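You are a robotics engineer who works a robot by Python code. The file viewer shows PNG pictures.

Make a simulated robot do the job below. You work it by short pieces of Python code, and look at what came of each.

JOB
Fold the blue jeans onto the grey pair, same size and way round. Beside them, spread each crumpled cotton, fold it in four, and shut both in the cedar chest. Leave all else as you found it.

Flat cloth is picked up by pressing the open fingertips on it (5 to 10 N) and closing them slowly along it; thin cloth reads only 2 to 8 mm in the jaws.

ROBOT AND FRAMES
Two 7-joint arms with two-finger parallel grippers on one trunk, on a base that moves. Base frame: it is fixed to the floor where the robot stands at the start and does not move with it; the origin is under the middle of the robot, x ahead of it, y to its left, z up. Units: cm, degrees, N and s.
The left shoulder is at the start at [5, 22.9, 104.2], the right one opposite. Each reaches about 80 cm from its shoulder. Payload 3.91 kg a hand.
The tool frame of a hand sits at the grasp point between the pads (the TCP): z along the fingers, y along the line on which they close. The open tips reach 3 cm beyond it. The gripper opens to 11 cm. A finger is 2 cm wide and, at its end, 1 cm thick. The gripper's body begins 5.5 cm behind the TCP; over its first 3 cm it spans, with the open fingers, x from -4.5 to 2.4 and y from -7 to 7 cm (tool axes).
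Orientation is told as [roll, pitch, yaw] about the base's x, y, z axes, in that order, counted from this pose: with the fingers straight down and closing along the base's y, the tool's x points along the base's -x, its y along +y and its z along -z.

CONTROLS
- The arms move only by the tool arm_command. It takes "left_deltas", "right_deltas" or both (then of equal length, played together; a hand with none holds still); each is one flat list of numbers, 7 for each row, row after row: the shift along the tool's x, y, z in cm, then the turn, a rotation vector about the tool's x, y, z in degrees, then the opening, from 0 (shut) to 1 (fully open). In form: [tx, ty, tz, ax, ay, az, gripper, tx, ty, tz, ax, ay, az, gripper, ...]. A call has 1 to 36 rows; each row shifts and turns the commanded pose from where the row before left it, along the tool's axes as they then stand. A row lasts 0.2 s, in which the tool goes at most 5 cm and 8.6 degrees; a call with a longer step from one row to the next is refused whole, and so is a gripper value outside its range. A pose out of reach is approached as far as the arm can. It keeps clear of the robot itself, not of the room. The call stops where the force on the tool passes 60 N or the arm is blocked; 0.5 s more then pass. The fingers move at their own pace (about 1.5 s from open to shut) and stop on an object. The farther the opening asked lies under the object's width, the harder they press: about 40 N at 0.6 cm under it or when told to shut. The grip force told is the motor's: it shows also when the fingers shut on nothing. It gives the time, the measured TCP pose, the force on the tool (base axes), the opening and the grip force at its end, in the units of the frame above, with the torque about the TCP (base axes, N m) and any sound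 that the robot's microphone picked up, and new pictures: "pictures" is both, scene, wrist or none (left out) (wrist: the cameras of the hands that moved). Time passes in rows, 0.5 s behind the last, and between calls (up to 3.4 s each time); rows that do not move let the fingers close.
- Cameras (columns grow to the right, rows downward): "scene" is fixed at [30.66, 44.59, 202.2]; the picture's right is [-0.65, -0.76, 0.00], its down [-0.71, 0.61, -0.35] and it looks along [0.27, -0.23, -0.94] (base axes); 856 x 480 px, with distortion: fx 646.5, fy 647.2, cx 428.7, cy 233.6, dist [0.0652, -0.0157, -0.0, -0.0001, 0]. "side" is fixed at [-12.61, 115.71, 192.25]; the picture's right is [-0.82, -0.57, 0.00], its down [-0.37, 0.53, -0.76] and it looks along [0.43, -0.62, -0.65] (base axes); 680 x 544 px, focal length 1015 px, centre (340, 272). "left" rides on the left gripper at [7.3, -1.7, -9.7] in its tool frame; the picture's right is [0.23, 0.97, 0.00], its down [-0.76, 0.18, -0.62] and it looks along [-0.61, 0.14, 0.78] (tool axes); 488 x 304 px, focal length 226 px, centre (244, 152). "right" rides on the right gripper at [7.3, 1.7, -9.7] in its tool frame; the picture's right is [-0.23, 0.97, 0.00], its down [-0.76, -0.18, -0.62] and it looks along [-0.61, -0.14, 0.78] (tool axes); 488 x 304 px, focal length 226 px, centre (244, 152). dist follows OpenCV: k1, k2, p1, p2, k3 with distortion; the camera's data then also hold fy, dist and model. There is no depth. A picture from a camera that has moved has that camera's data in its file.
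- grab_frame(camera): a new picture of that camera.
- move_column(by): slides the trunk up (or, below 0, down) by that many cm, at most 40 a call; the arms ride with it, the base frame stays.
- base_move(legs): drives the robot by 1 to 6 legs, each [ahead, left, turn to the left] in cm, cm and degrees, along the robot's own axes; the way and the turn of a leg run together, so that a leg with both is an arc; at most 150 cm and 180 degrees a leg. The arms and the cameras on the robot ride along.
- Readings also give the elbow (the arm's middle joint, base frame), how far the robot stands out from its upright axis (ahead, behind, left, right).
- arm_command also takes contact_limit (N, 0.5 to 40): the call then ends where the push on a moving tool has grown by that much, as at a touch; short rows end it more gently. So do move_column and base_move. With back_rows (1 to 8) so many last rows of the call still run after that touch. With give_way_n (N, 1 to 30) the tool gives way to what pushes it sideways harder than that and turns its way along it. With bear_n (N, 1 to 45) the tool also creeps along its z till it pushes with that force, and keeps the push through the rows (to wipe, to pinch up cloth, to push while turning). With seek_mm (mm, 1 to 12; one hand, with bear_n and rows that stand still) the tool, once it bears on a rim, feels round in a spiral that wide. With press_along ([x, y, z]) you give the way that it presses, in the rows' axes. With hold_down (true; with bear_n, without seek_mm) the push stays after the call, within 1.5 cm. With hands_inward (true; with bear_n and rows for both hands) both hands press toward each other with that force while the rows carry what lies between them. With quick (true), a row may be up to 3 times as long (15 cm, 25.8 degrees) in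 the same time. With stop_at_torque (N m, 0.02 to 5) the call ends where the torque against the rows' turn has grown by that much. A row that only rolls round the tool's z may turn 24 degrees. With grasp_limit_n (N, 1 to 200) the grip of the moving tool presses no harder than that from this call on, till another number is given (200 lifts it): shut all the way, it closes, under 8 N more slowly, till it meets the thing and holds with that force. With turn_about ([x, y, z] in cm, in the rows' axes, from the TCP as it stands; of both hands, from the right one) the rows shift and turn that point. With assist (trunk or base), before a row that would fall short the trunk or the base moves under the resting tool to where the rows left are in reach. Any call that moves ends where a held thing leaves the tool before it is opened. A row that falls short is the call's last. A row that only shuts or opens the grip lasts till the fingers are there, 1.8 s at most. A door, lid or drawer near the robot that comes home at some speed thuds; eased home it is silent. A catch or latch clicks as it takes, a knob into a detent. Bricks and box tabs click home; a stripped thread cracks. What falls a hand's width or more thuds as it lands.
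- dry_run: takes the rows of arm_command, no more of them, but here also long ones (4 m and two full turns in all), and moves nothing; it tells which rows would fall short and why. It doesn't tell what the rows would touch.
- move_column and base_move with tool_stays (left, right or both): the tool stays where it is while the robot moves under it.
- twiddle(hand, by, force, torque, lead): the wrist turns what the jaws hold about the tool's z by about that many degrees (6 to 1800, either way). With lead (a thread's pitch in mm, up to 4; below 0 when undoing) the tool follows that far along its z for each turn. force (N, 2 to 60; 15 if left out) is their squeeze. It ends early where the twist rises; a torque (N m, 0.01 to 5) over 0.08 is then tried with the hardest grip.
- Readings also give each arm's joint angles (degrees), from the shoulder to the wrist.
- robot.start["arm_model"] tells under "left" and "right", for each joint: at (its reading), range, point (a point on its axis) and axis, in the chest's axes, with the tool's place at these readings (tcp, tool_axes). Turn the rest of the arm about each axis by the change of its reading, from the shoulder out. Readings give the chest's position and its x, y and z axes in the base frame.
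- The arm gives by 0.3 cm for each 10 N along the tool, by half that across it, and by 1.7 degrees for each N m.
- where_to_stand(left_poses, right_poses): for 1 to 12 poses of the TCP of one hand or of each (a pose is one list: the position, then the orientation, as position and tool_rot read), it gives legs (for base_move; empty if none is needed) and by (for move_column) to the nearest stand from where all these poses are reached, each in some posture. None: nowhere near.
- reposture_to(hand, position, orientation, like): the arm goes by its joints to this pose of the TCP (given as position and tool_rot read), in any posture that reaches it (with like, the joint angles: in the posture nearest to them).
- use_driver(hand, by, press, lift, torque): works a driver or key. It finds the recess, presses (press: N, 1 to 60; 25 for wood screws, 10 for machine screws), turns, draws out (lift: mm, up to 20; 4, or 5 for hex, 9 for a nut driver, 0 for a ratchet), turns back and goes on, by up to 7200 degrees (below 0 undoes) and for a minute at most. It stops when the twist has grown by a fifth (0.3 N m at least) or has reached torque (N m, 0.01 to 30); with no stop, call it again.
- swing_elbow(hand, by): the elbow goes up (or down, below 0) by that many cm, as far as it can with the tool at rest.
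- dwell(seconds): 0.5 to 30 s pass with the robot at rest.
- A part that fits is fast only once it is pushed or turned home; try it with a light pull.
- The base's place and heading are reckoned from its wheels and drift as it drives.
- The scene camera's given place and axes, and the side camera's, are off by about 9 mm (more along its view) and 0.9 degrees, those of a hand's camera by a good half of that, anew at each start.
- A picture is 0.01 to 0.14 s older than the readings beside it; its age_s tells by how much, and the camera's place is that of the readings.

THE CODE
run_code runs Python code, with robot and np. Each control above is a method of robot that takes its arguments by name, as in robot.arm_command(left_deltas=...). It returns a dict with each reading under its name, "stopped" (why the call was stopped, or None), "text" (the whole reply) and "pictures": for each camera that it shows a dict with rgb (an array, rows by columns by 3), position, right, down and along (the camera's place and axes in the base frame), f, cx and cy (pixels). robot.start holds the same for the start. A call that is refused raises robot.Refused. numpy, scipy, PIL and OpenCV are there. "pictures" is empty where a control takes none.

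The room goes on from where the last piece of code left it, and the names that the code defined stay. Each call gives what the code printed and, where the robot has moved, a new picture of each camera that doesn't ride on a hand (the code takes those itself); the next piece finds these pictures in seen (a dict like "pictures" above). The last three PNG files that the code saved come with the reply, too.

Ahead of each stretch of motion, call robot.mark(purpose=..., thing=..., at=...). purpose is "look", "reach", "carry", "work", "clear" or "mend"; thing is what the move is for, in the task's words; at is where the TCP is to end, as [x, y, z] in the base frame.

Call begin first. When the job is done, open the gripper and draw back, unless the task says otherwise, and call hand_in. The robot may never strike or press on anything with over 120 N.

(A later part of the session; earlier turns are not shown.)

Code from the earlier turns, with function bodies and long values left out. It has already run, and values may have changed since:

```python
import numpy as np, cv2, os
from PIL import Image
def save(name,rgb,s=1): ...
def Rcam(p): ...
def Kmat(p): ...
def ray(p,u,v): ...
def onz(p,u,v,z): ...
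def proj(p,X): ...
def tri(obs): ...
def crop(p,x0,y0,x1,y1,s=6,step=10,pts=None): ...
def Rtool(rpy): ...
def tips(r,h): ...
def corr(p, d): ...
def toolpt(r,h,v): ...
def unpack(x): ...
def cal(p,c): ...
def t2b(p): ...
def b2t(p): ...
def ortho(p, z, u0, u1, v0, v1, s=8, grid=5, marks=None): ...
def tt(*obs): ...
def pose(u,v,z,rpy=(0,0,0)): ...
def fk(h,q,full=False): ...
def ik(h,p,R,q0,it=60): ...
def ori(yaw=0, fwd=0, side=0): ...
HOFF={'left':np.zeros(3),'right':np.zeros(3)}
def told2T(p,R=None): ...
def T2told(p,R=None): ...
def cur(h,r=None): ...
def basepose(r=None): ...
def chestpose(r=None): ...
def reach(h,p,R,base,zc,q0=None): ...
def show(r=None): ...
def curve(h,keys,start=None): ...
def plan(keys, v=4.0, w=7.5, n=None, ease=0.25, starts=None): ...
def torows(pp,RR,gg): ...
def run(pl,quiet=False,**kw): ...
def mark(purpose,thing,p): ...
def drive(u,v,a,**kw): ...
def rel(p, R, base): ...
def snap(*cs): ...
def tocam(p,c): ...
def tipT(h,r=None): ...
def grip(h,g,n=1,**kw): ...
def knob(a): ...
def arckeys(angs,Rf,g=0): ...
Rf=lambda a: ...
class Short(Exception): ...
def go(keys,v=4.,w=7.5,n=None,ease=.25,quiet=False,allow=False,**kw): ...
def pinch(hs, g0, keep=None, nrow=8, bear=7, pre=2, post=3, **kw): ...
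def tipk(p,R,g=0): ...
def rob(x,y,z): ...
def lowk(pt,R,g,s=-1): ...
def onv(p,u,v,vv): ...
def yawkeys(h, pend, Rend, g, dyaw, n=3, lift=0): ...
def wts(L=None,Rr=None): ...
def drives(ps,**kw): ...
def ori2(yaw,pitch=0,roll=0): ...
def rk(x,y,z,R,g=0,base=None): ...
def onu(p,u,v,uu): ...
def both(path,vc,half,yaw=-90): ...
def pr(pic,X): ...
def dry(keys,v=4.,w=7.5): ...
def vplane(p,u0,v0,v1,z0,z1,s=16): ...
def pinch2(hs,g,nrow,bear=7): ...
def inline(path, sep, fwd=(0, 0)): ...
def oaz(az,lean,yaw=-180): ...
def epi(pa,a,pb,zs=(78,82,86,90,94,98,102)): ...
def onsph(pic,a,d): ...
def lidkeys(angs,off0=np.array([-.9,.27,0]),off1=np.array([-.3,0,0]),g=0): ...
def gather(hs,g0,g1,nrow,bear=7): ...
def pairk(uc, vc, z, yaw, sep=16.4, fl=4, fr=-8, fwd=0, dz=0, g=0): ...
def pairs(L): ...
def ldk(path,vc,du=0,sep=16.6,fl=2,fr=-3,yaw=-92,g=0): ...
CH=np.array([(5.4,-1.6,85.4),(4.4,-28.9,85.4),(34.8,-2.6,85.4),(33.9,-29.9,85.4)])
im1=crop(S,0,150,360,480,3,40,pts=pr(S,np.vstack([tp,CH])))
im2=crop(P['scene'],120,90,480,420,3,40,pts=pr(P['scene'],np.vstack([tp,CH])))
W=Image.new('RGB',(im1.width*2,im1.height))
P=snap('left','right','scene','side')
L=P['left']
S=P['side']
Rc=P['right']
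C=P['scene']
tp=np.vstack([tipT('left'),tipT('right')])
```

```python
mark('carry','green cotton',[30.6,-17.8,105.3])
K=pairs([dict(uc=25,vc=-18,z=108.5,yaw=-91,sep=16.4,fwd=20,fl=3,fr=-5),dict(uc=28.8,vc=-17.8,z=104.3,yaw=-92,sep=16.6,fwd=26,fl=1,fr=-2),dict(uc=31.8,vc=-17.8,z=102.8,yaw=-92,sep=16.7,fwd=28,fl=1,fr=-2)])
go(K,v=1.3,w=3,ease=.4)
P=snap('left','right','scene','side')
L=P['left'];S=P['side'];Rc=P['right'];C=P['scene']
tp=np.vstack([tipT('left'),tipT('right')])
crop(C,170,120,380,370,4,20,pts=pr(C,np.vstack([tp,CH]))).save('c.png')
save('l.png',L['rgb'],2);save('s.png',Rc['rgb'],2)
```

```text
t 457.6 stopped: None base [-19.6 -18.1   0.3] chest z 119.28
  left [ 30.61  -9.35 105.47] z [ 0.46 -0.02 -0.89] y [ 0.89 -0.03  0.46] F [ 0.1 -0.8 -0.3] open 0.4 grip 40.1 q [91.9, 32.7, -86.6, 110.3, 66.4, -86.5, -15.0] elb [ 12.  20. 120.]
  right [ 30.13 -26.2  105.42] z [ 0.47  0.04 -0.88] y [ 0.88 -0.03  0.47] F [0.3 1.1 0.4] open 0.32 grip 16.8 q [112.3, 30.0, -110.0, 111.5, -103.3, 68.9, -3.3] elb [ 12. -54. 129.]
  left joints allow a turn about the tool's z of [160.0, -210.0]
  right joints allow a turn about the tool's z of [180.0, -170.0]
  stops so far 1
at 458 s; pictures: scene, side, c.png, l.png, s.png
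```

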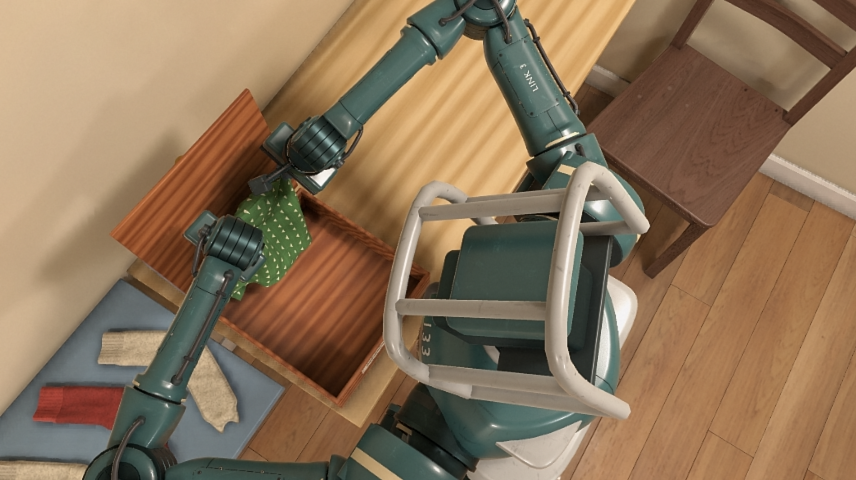

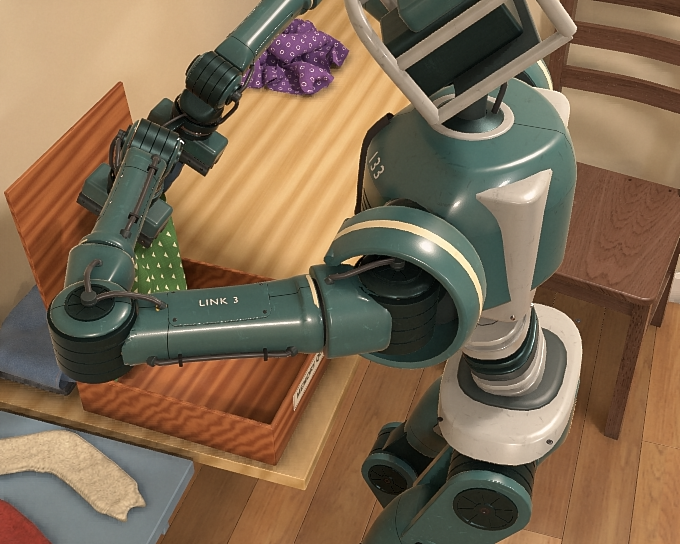

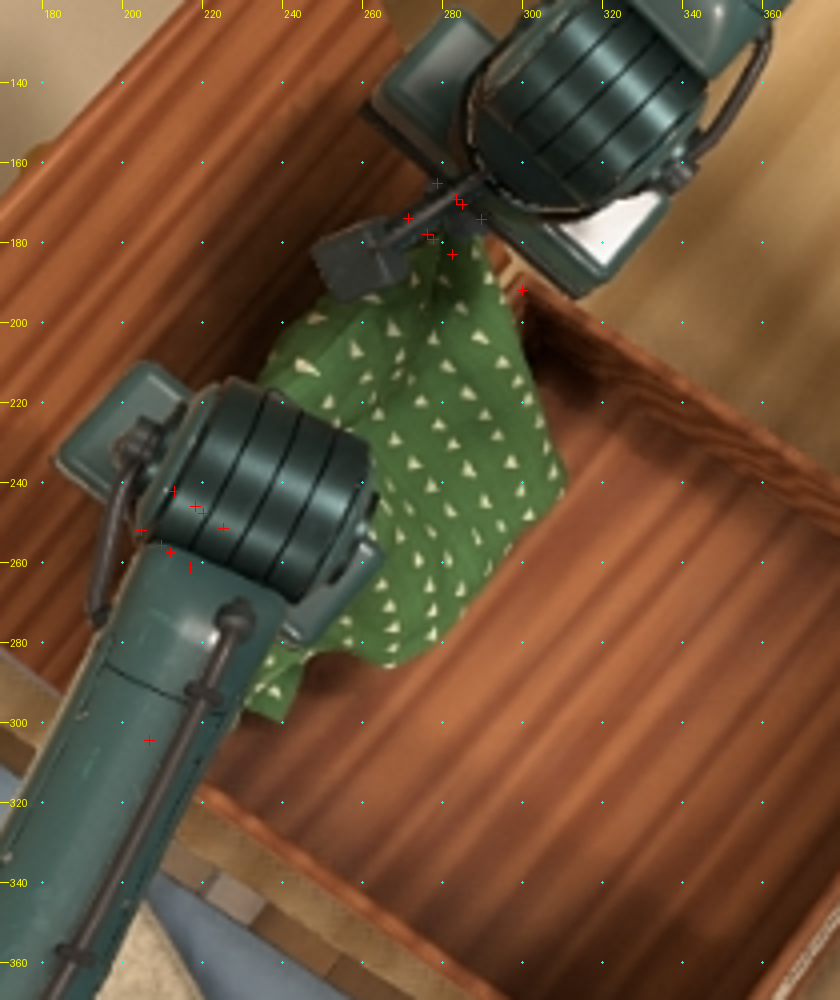

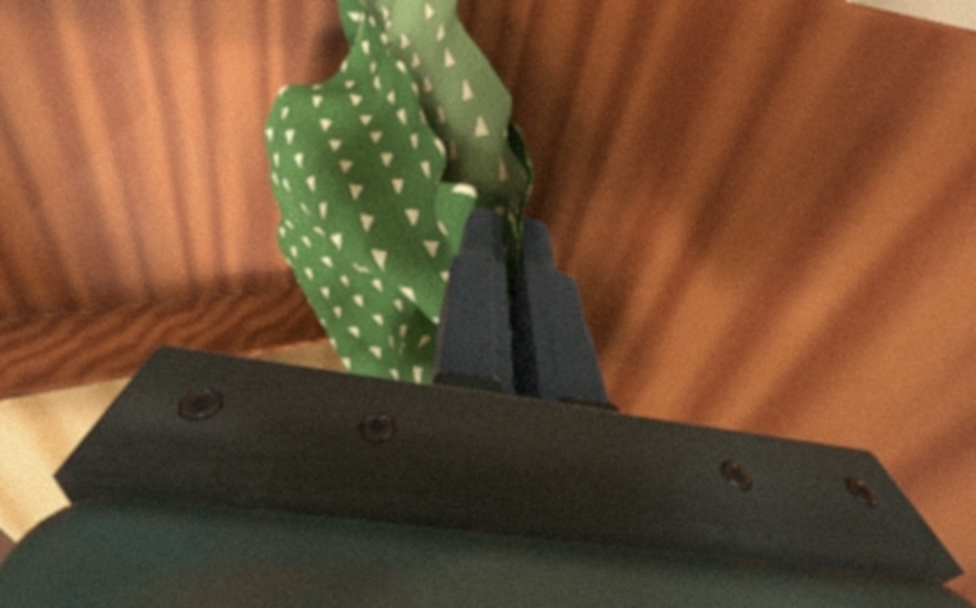

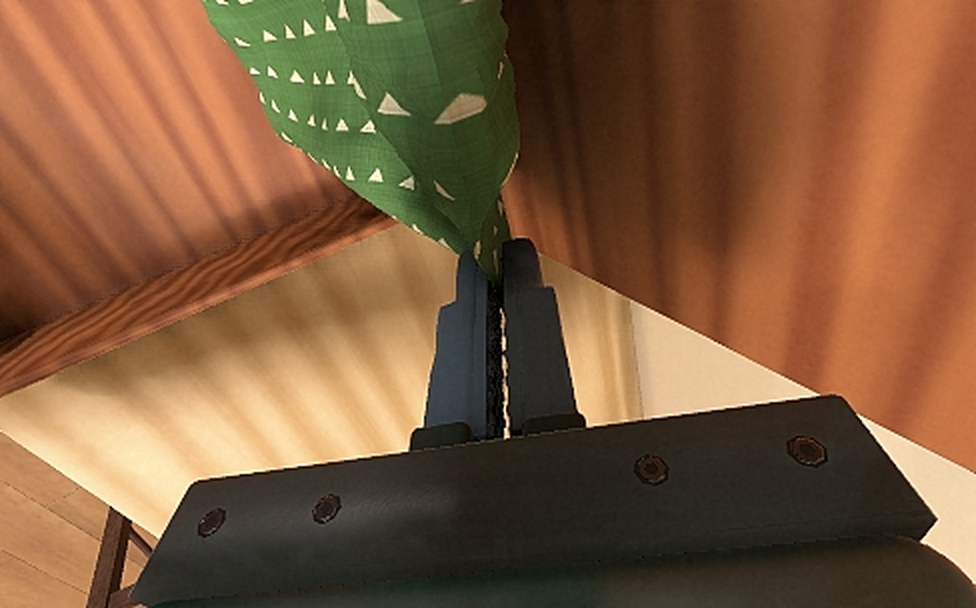

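```python
mark('carry','green cotton',[9,-17,82.7])
path=[(32.9,102.0,30,-17.8),(32.6,100.6,31,-17.8),(29.6,98.2,29,-17.7),(24.3,93.9,25,-17.5),(16,85.8,19,-17.2),(12.2,82.0,16,-17.1),(10.9,80.9,15,-17.05)]
K=pairs([dict(uc=u,vc=v,z=z,yaw=-92,sep=16.6,fwd=f,fl=1,fr=-2) for u,z,f,v in path])
go(K,v=1.4,w=3,ease=.4)
P=snap('left','right','scene','side')
L=P['left'];S=P['side'];Rc=P['right'];C=P['scene']
tp=np.vstack([tipT('left'),tipT('right')])
ortho(C,79,0,38,-34,2,24,2,marks=[(5.4,-1.6),(4.4,-28.9),(34.8,-2.6),(33.9,-29.9)]).save('c.png')
save('l.png',L['rgb'],2);save('s.png',Rc['rgb'],2)
```

```text
t 466.2 stopped: None base [-19.6 -18.1   0.3] chest z 119.5
  left [10.56 -8.67 83.61] z [ 0.27 -0.02 -0.96] y [ 0.96 -0.04  0.27] F [ 0.4 -0.   0. ] open 0.4 grip 40.5 q [65.5, 35.1, -108.2, 130.9, 37.7, -82.8, 11.8] elb [  9.  21. 108.]
  right [  9.89 -25.33  83.77] z [ 0.27  0.04 -0.96] y [ 0.96 -0.04  0.27] F [0.4 0.3 0.6] open 0.32 grip 17.1 q [84.1, 21.3, -126.0, 129.9, -136.3, 72.0, 35.1] elb [ 15. -50. 115.]
  left joints allow a turn about the tool's z of [220.0, -230.0]
  right joints allow a turn about the tool's z of [190.0, -230.0]
  stops so far 1
at 466 s; pictures: scene, side, c.png, l.png, s.png
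```

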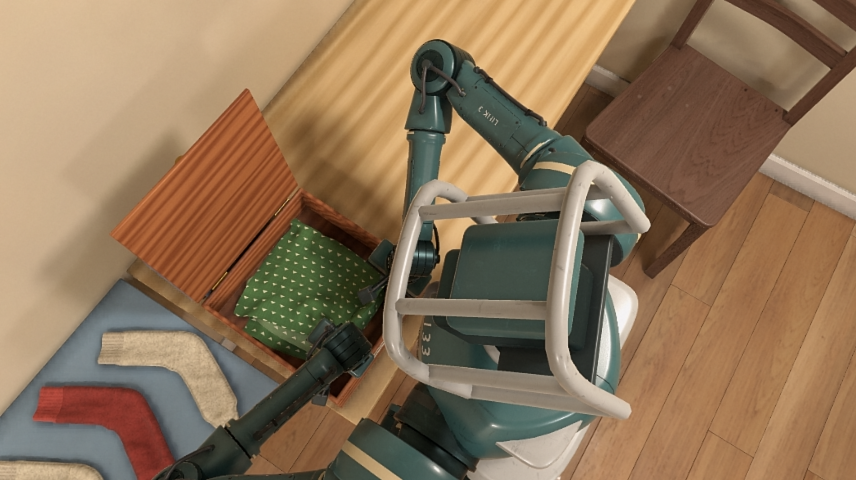

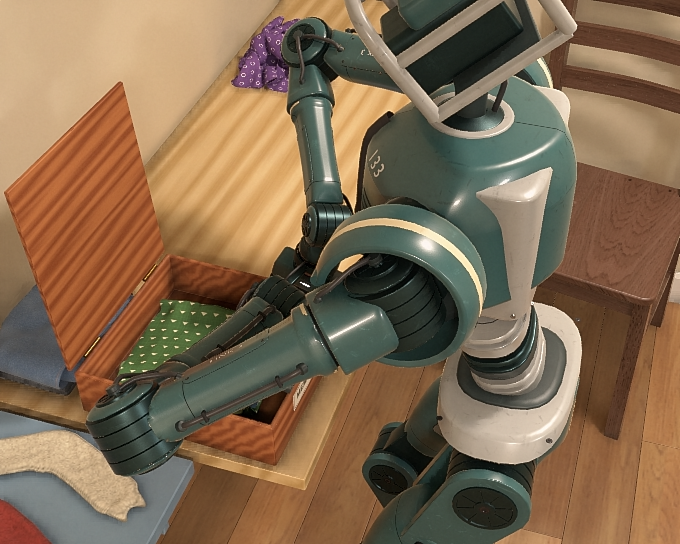

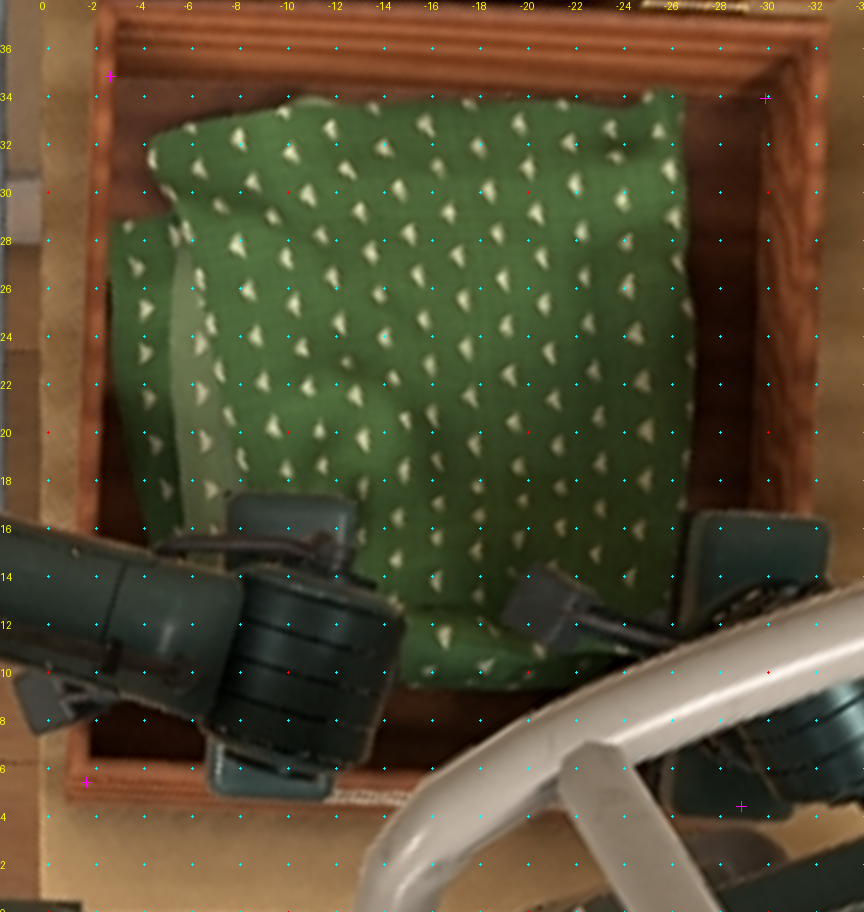

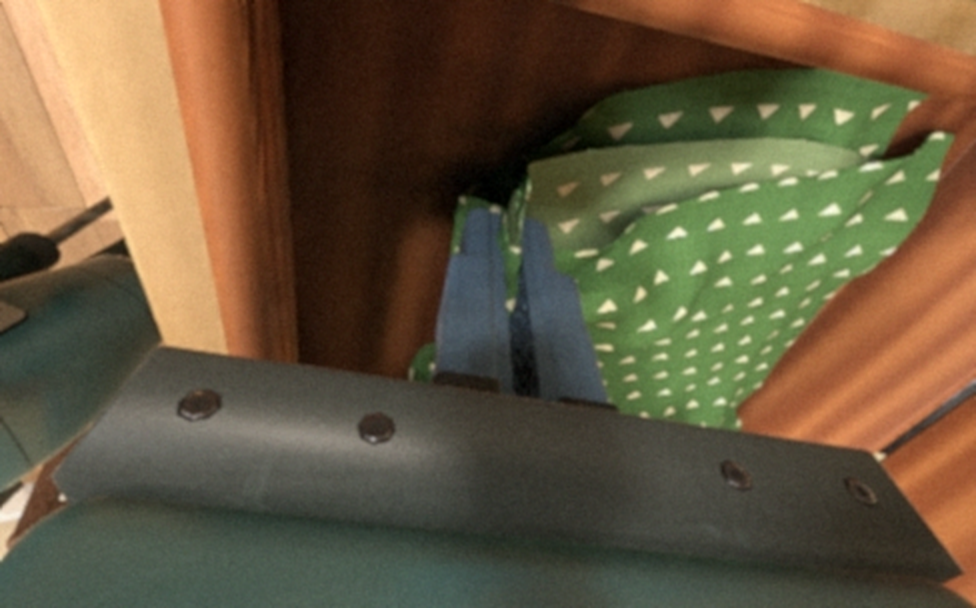

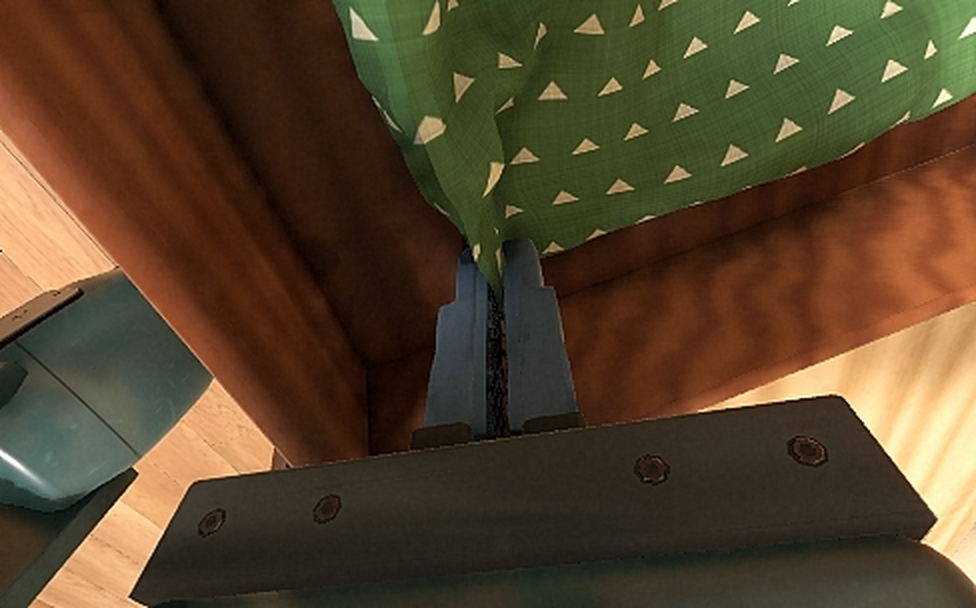

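```python
K=pairs([dict(uc=9.4,vc=-17.3,z=80.0,yaw=-92,sep=16.6,fwd=14,fl=1,fr=-2)])
go(K,v=.8,w=3,n=3,quiet=True)
mark('clear','green cotton',[8,-17,99])
grip(['left','right'],.09,n=1)
path=[(8.7,81.0,11,.10),(7.9,82.6,6,.10),(7.7,85,3,.1),(7.7,89,2,.12),(9,96,2,.2)]
K=pairs([dict(uc=u,vc=-17.3,z=z,yaw=-92,sep=16.6+(z>88)*1.5+(z>95)*4,fwd=f,fl=1,fr=-2,g=g) for u,z,f,g in path])
go(K,v=1.6,w=3)
P=snap('left','right','scene','side')
L=P['left'];S=P['side'];Rc=P['right'];C=P['scene']
ortho(C,79,0,38,-34,2,24,2,marks=[(5.4,-1.6),(4.4,-28.9),(34.8,-2.6),(33.9,-29.9)]).save('c.png')
save('l.png',L['rgb'],2);save('s.png',Rc['rgb'],2)
```

```text
t 468.5 stopped: None base [-19.6 -18.1   0.3] chest z 119.5
  left [ 8.96 -9.03 82.94] z [ 0.24 -0.02 -0.97] y [ 0.97 -0.04  0.24] F [0.3 0.2 0.1] open 1.0 grip 0.4 q [63.9, 33.8, -108.6, 131.2, 37.8, -84.0, 13.3] elb [  9.  21. 107.]
  right [  8.35 -25.69  82.96] z [ 0.24  0.03 -0.97] y [ 0.97 -0.04  0.24] F [0.3 0.1 0.3] open 1.0 grip 0.7 q [82.2, 21.2, -126.8, 130.7, -137.2, 72.3, 36.1] elb [ 15. -50. 114.]
  left_mean force [0.3, 0.2, 0.02]
  right_mean force [0.55, 0.22, 1.1]
  left joints allow a turn about the tool's z of [220.0, -220.0]
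  right joints allow a turn about the tool's z of [190.0, -230.0]
  stops so far 1
t 472.4 stopped: None base [-19.6 -18.1   0.3] chest z 119.31
  left [ 9.26 -6.24 99.07] z [ 0.03 -0.02 -1.  ] y [ 1.   -0.03  0.03] F [0.2 0.1 0. ] open 2.12 grip 0.1 q [82.9, 42.3, -86.2, 140.0, 83.8, -92.7, 5.0] elb [  9.  25. 116.]
  right [  8.49 -28.5   98.85] z [ 0.03  0.04 -1.  ] y [ 1.   -0.04  0.03] F [0.5 0.5 0.4] open 2.18 grip 0.1 q [106.1, 36.5, -108.9, 140.4, -91.1, 72.6, 14.7] elb [ 11. -57. 126.]
  left joints allow a turn about the tool's z of [170.0, -170.0]
  right joints allow a turn about the tool's z of [150.0, -180.0]
  stops so far 1
at 472 s; pictures: scene, side, c.png, l.png, s.png
```

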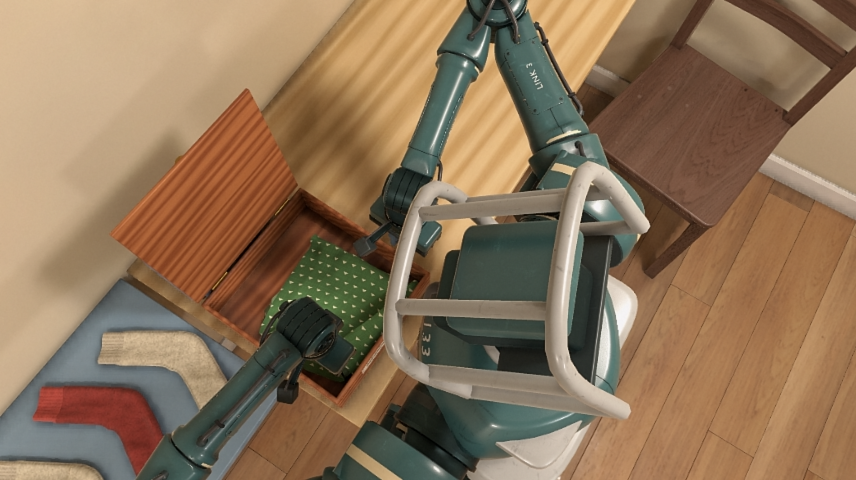

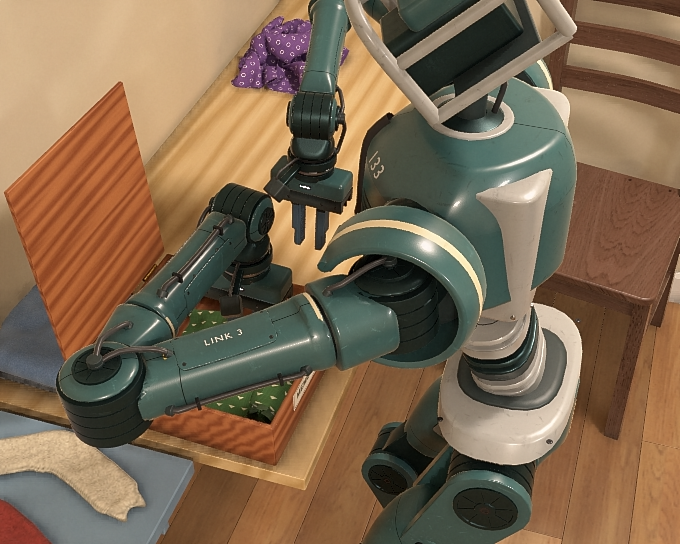

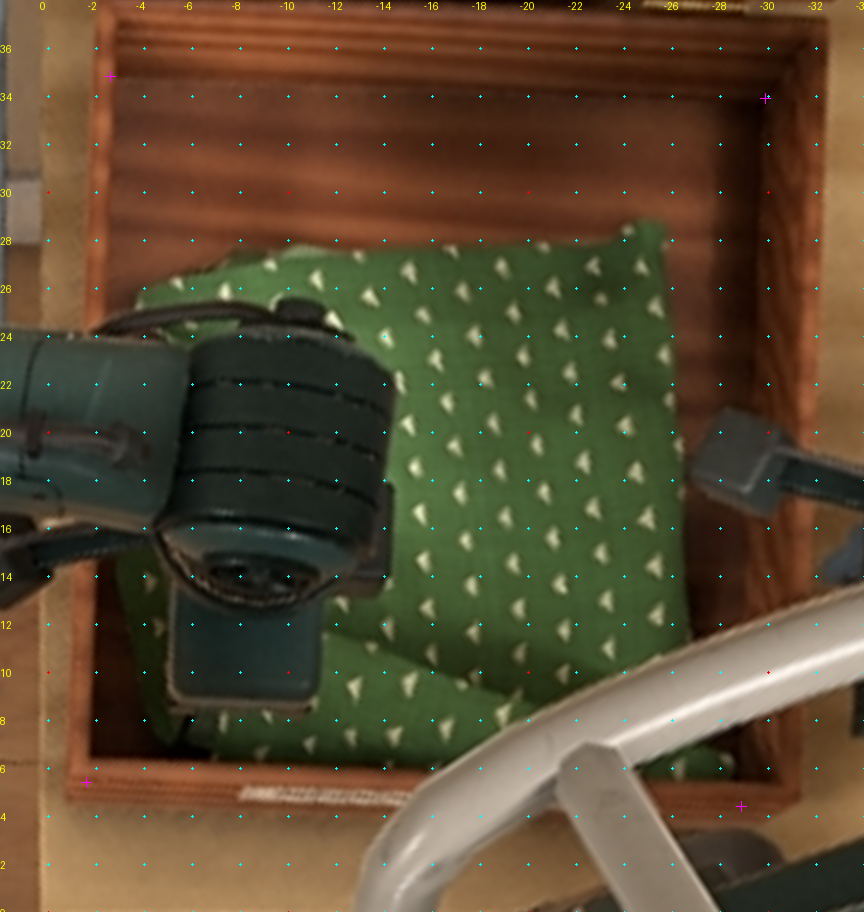

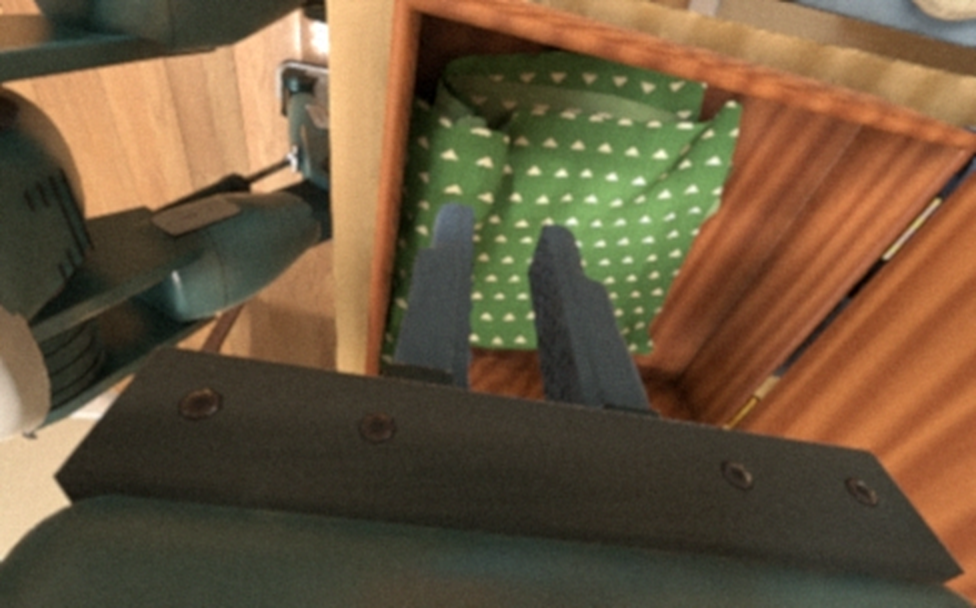

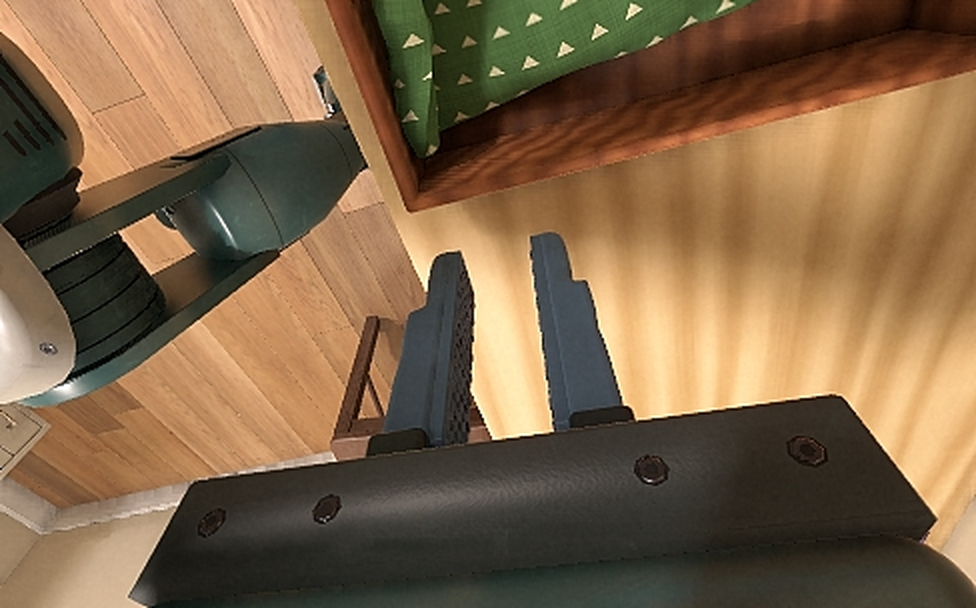

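```python
crop(L,190,10,380,190,6,10).save('l.png')
crop(C,255,270,400,400,7,10).save('c.png')
im1=crop(Rc,170,0,260,100,7,10);im2=crop(S,200,340,310,440,7,10)
W=Image.new('RGB',(im1.width+im2.width,im1.height));W.paste(im1,(0,0));W.paste(im2,(im1.width,0));W.save('s.png')
```

```text
at 472 s; pictures: l.png, c.png, s.png
```

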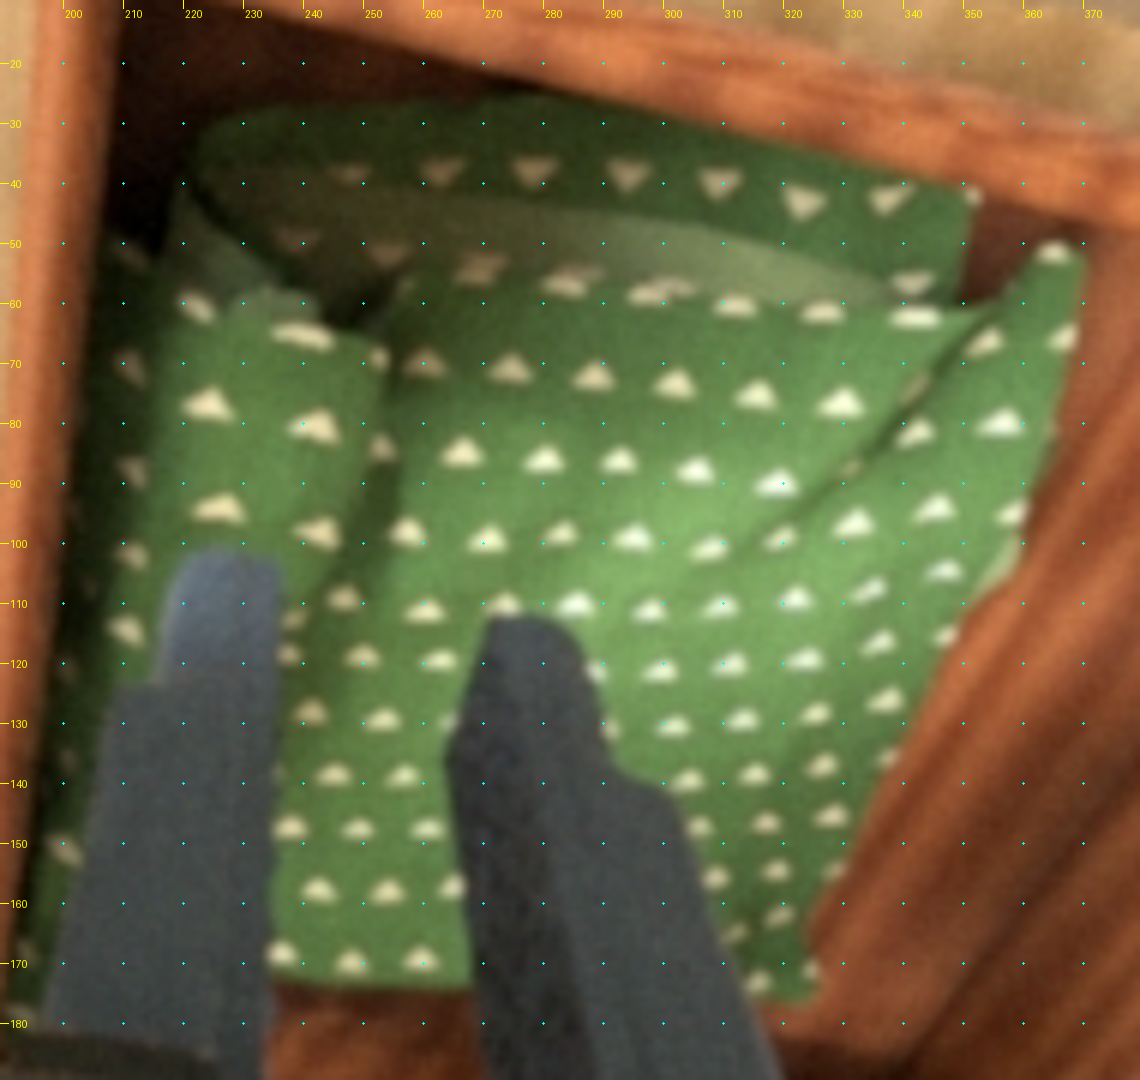

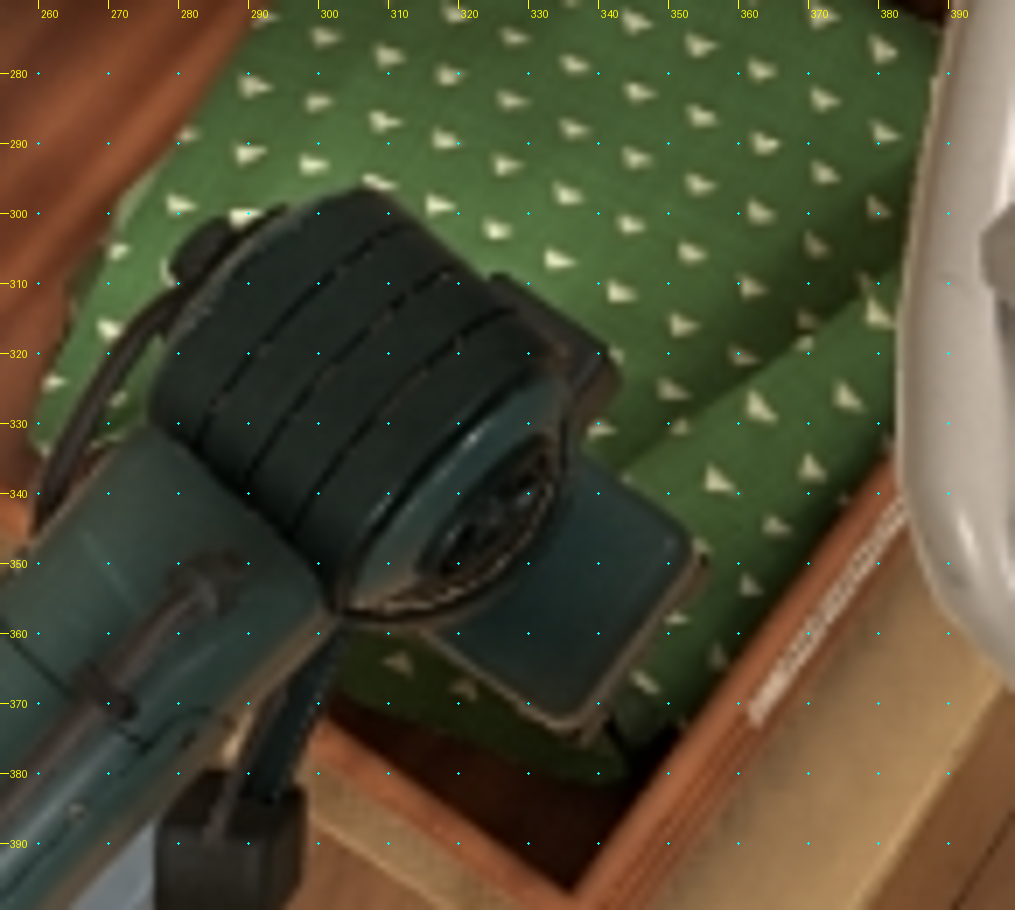

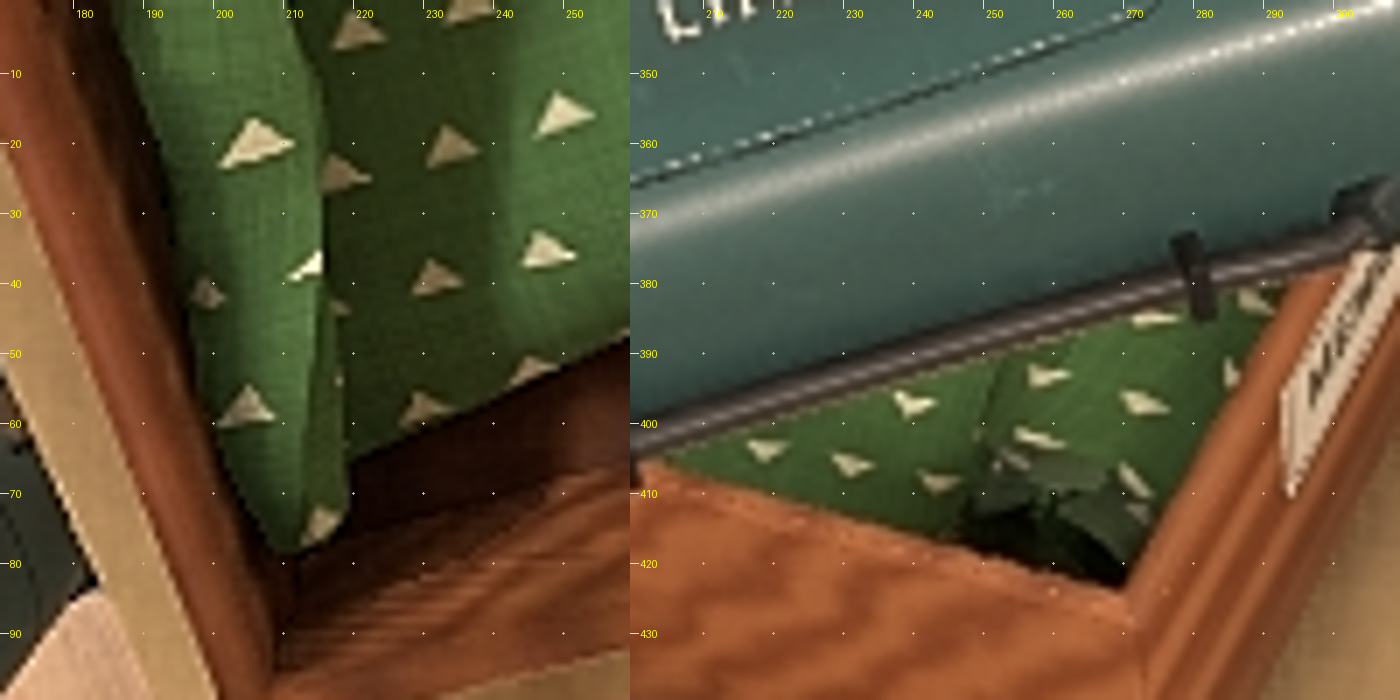

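```python
mark('mend','green cotton',[26,-17,82.3])
def pk(u,v,z,f,g=0,sep=16.6): return dict(uc=u,vc=v,z=z,yaw=-92,sep=sep,fwd=f,fl=1,fr=-2,g=g)
go(pairs([pk(16,-16.4,92,6,.05,18),pk(20.6,-16.0,85,8),pk(20.8,-16,80.0,8)]),v=2.5,w=3,quiet=True)
grip(['left','right'],0,n=2,bear_n=3.5)
zl=cur('left')[0]+3*cur('left')[1][:,2];zr=cur('right')[0]+3*cur('right')[1][:,2];print(zl,zr)
Rl=cur('left')[1];Rr=cur('right')[1]
go({'left':[tipk(zl+[5.3,-1.1,0],Rl,0)],'right':[tipk(zr+[5.0,-1.1,0],Rr,0)]},v=.8,bear_n=3.5)
P=snap('left','right','scene','side')
L=P['left'];S=P['side'];Rc=P['right'];C=P['scene']
ortho(C,79,0,38,-34,2,24,2,marks=[(5.4,-1.6),(4.4,-28.9),(34.8,-2.6),(33.9,-29.9)]).save('c.png')
save('l.png',L['rgb'],2);save('s.png',Rc['rgb'],2)
```

```text
t 476.1 stopped: None base [-19.6 -18.1   0.3] chest z 119.48
  left [20.72 -7.63 82.61] z [ 0.14 -0.01 -0.99] y [ 0.99 -0.04  0.14] F [0.1 0.3 0.1] open 0.0 grip 30.5 q [67.9, 34.9, -98.7, 109.6, 57.4, -74.5, -11.8] elb [ 10.  21. 109.]
  right [ 20.12 -24.37  82.83] z [ 0.14  0.04 -0.99] y [ 0.99 -0.04  0.14] F [0.6 0.1 0.5] open 0.0 grip 30.9 q [86.4, 22.2, -120.5, 107.9, -113.7, 59.4, 7.3] elb [ 15. -51. 117.]
  left_mean force [0.07, 0.24, 0.18]
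  right_mean force [0.5, 0.31, 0.51]
  left joints allow a turn about the tool's z of [180.0, -240.0]
  right joints allow a turn about the tool's z of [210.0, -190.0]
  stops so far 1
[21.12637041 -7.67583456 79.63786965] [ 20.54163511 -24.26380539  79.86158909]
t 478.4 stopped: None base [-19.6 -18.1   0.3] chest z 119.48
  left [26.1  -8.71 81.96] z [ 0.14 -0.02 -0.99] y [ 0.99 -0.04  0.14] F [-0.4  0.7  2.6] open 0.0 grip 30.7 q [68.3, 29.6, -96.6, 96.6, 61.3, -72.0, -19.8] elb [ 11.  19. 109.]
  right [ 25.21 -25.39  82.2 ] z [ 0.14  0.04 -0.99] y [ 0.99 -0.04  0.14] F [-0.3  0.4  2.4] open 0.0 grip 31.2 q [85.6, 22.3, -119.3, 97.6, -108.0, 56.8, -4.2] elb [ 15. -51. 116.]
  left joints allow a turn about the tool's z of [160.0, -240.0]
  right joints allow a turn about the tool's z of [220.0, -170.0]
  stops so far 1
at 478 s; pictures: scene, side, c.png, l.png, s.png
```

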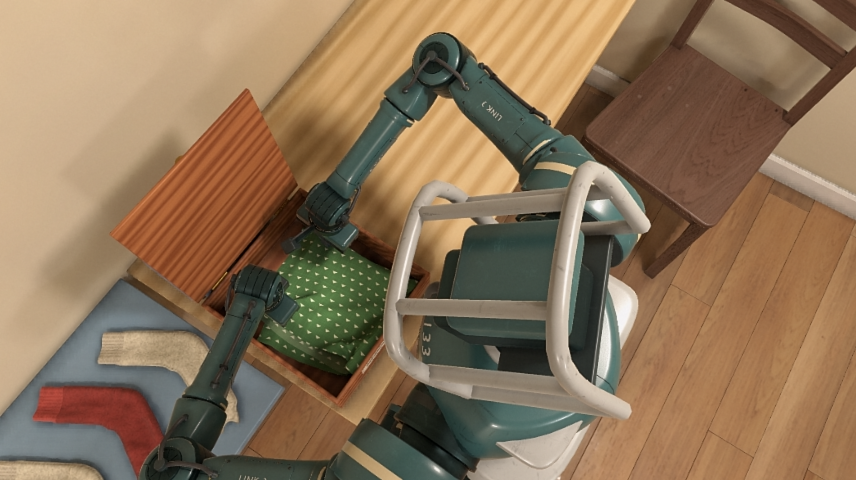

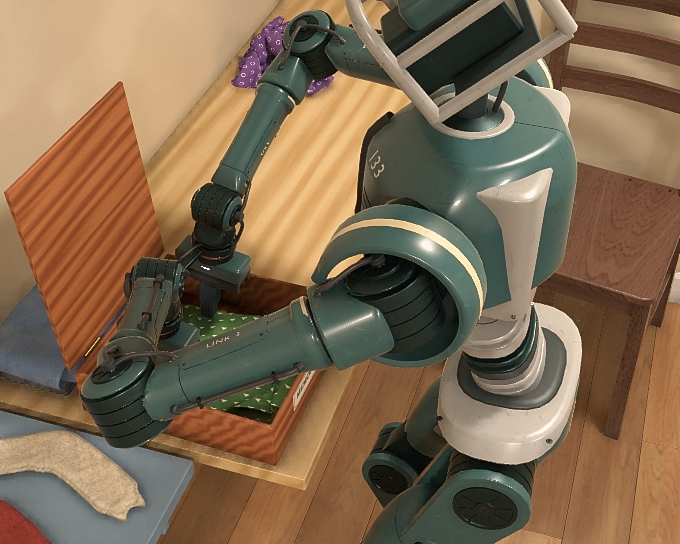

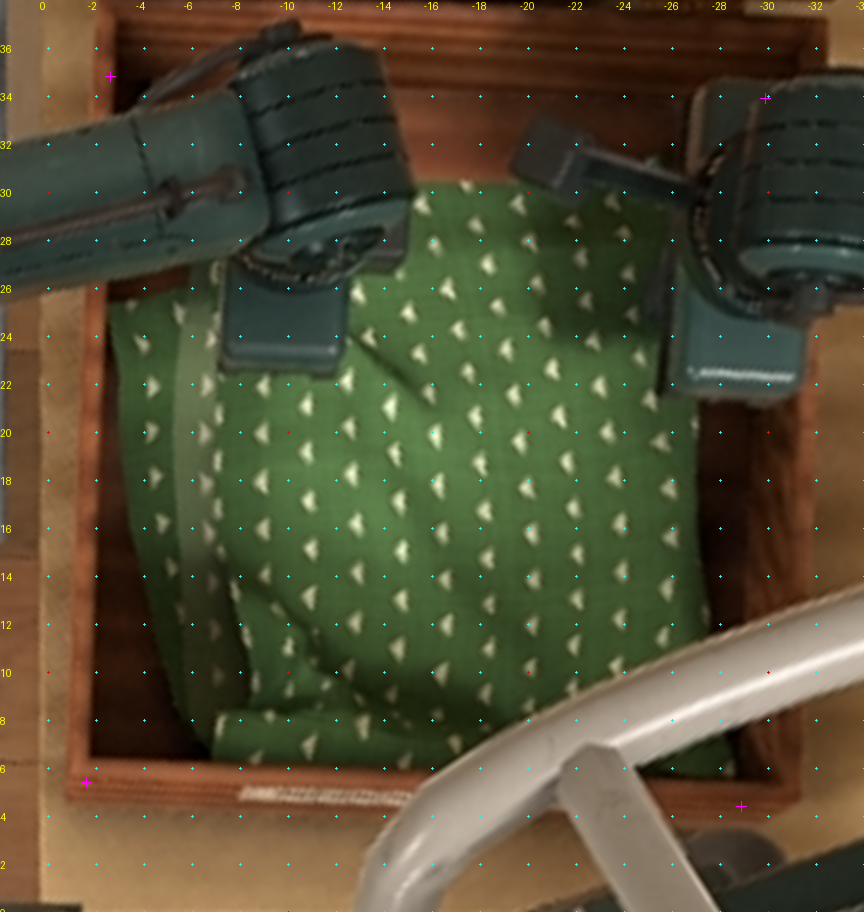

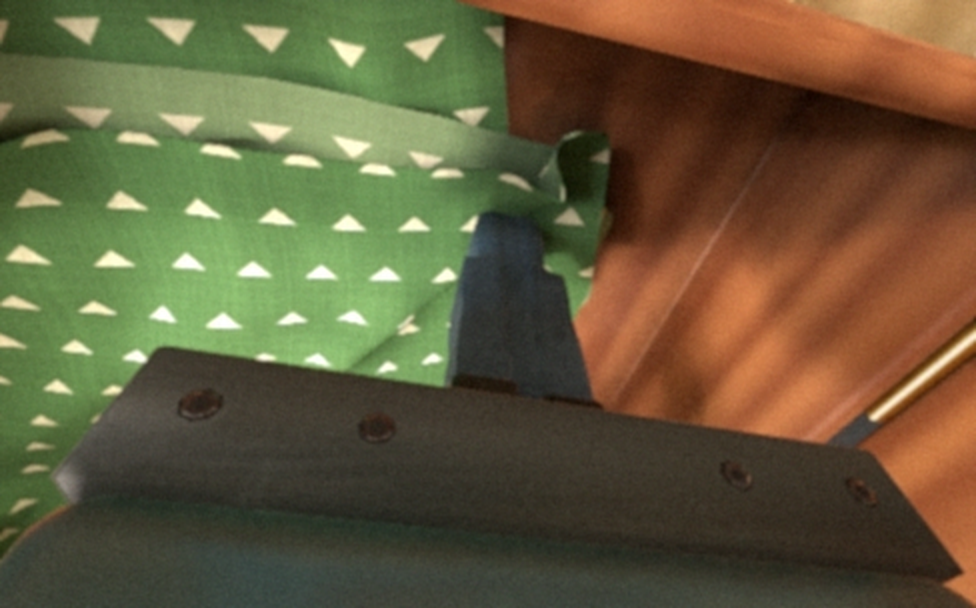

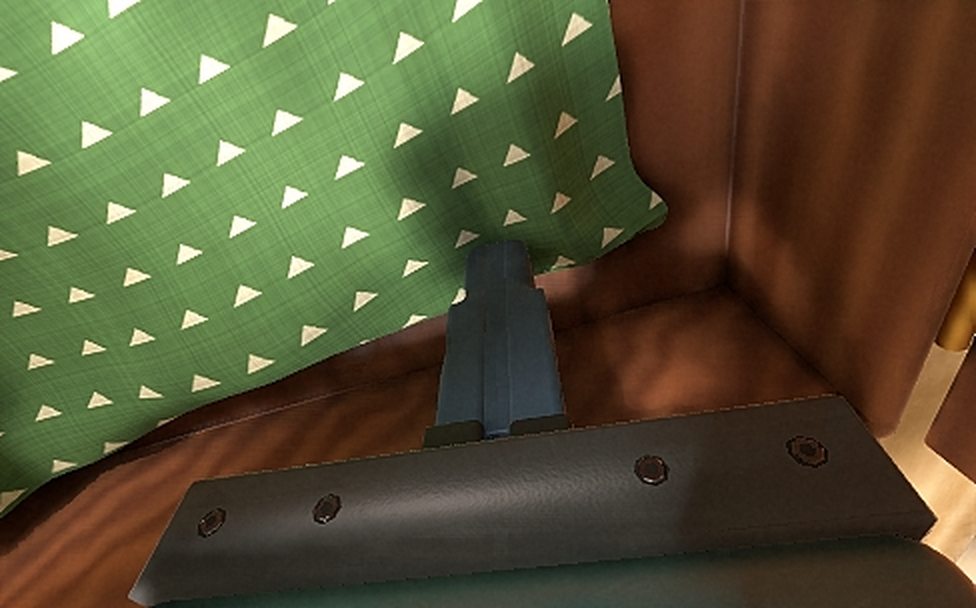

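```python
zl=cur('left')[0]+3*cur('left')[1][:,2];zr=cur('right')[0]+3*cur('right')[1][:,2]
k=pairk(0,0,0,-92,fl=1,fr=-2,fwd=20)
go({'left':[tipk(zl+[3.3,-.5,.12],k[0][1],0)],'right':[tipk(zr+[2.6,-.5,.12],k[1][1],0)]},v=.7,w=2,bear_n=3.5)
mark('clear','green cotton',[18,-17,99])
go(pairs([pk(28.3,-17.5,82,20),pk(24,-17.5,90,16,.05,18),pk(17,-17.5,98,10,.1,22)]),v=2.5,w=3)
P=snap('left','right','scene','side')
L=P['left'];S=P['side'];Rc=P['right'];C=P['scene']
ortho(C,79,0,38,-34,2,24,2,marks=[(5.4,-1.6),(4.4,-28.9),(34.8,-2.6),(33.9,-29.9)]).save('c.png')
save('l.png',L['rgb'],2.4);save('s.png',Rc['rgb'],2)
```

```text
t 480.7 stopped: None base [-19.6 -18.1   0.3] chest z 119.48
  left [28.84 -9.25 81.99] z [ 0.34 -0.01 -0.94] y [ 0.94 -0.03  0.34] F [-0.7  0.5  2.4] open 0.0 grip 31.1 q [67.6, 28.9, -98.0, 97.5, 47.1, -69.0, -12.9] elb [ 11.  18. 108.]
  right [ 27.22 -25.89  82.23] z [ 0.35  0.04 -0.94] y [ 0.94 -0.04  0.34] F [-0.  -0.1  2. ] open 0.0 grip 31.4 q [85.2, 23.1, -121.2, 100.9, -126.1, 56.3, 7.8] elb [ 15. -51. 116.]
  left joints allow a turn about the tool's z of [180.0, -240.0]
  right joints allow a turn about the tool's z of [210.0, -190.0]
  stops so far 1
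t 484.0 stopped: None base [-19.6 -18.1   0.3] chest z 119.3
  left [ 16.88  -6.42 100.98] z [ 0.17 -0.02 -0.98] y [ 0.98 -0.04  0.17] F [ 0.4  0.3 -0.1] open 1.12 grip 0.0 q [84.2, 41.8, -83.1, 130.3, 78.8, -93.4, -5.3] elb [ 10.  24. 117.]
  right [ 16.11 -28.58 100.87] z [ 0.17  0.03 -0.98] y [ 0.98 -0.03  0.17] F [0.5 0.3 0.2] open 1.08 grip 0.1 q [108.6, 37.3, -108.3, 131.0, -93.4, 74.1, 5.3] elb [ 10. -58. 127.]
  left joints allow a turn about the tool's z of [170.0, -180.0]
  right joints allow a turn about the tool's z of [160.0, -170.0]
  stops so far 1
at 484 s; pictures: scene, side, c.png, l.png, s.png
```

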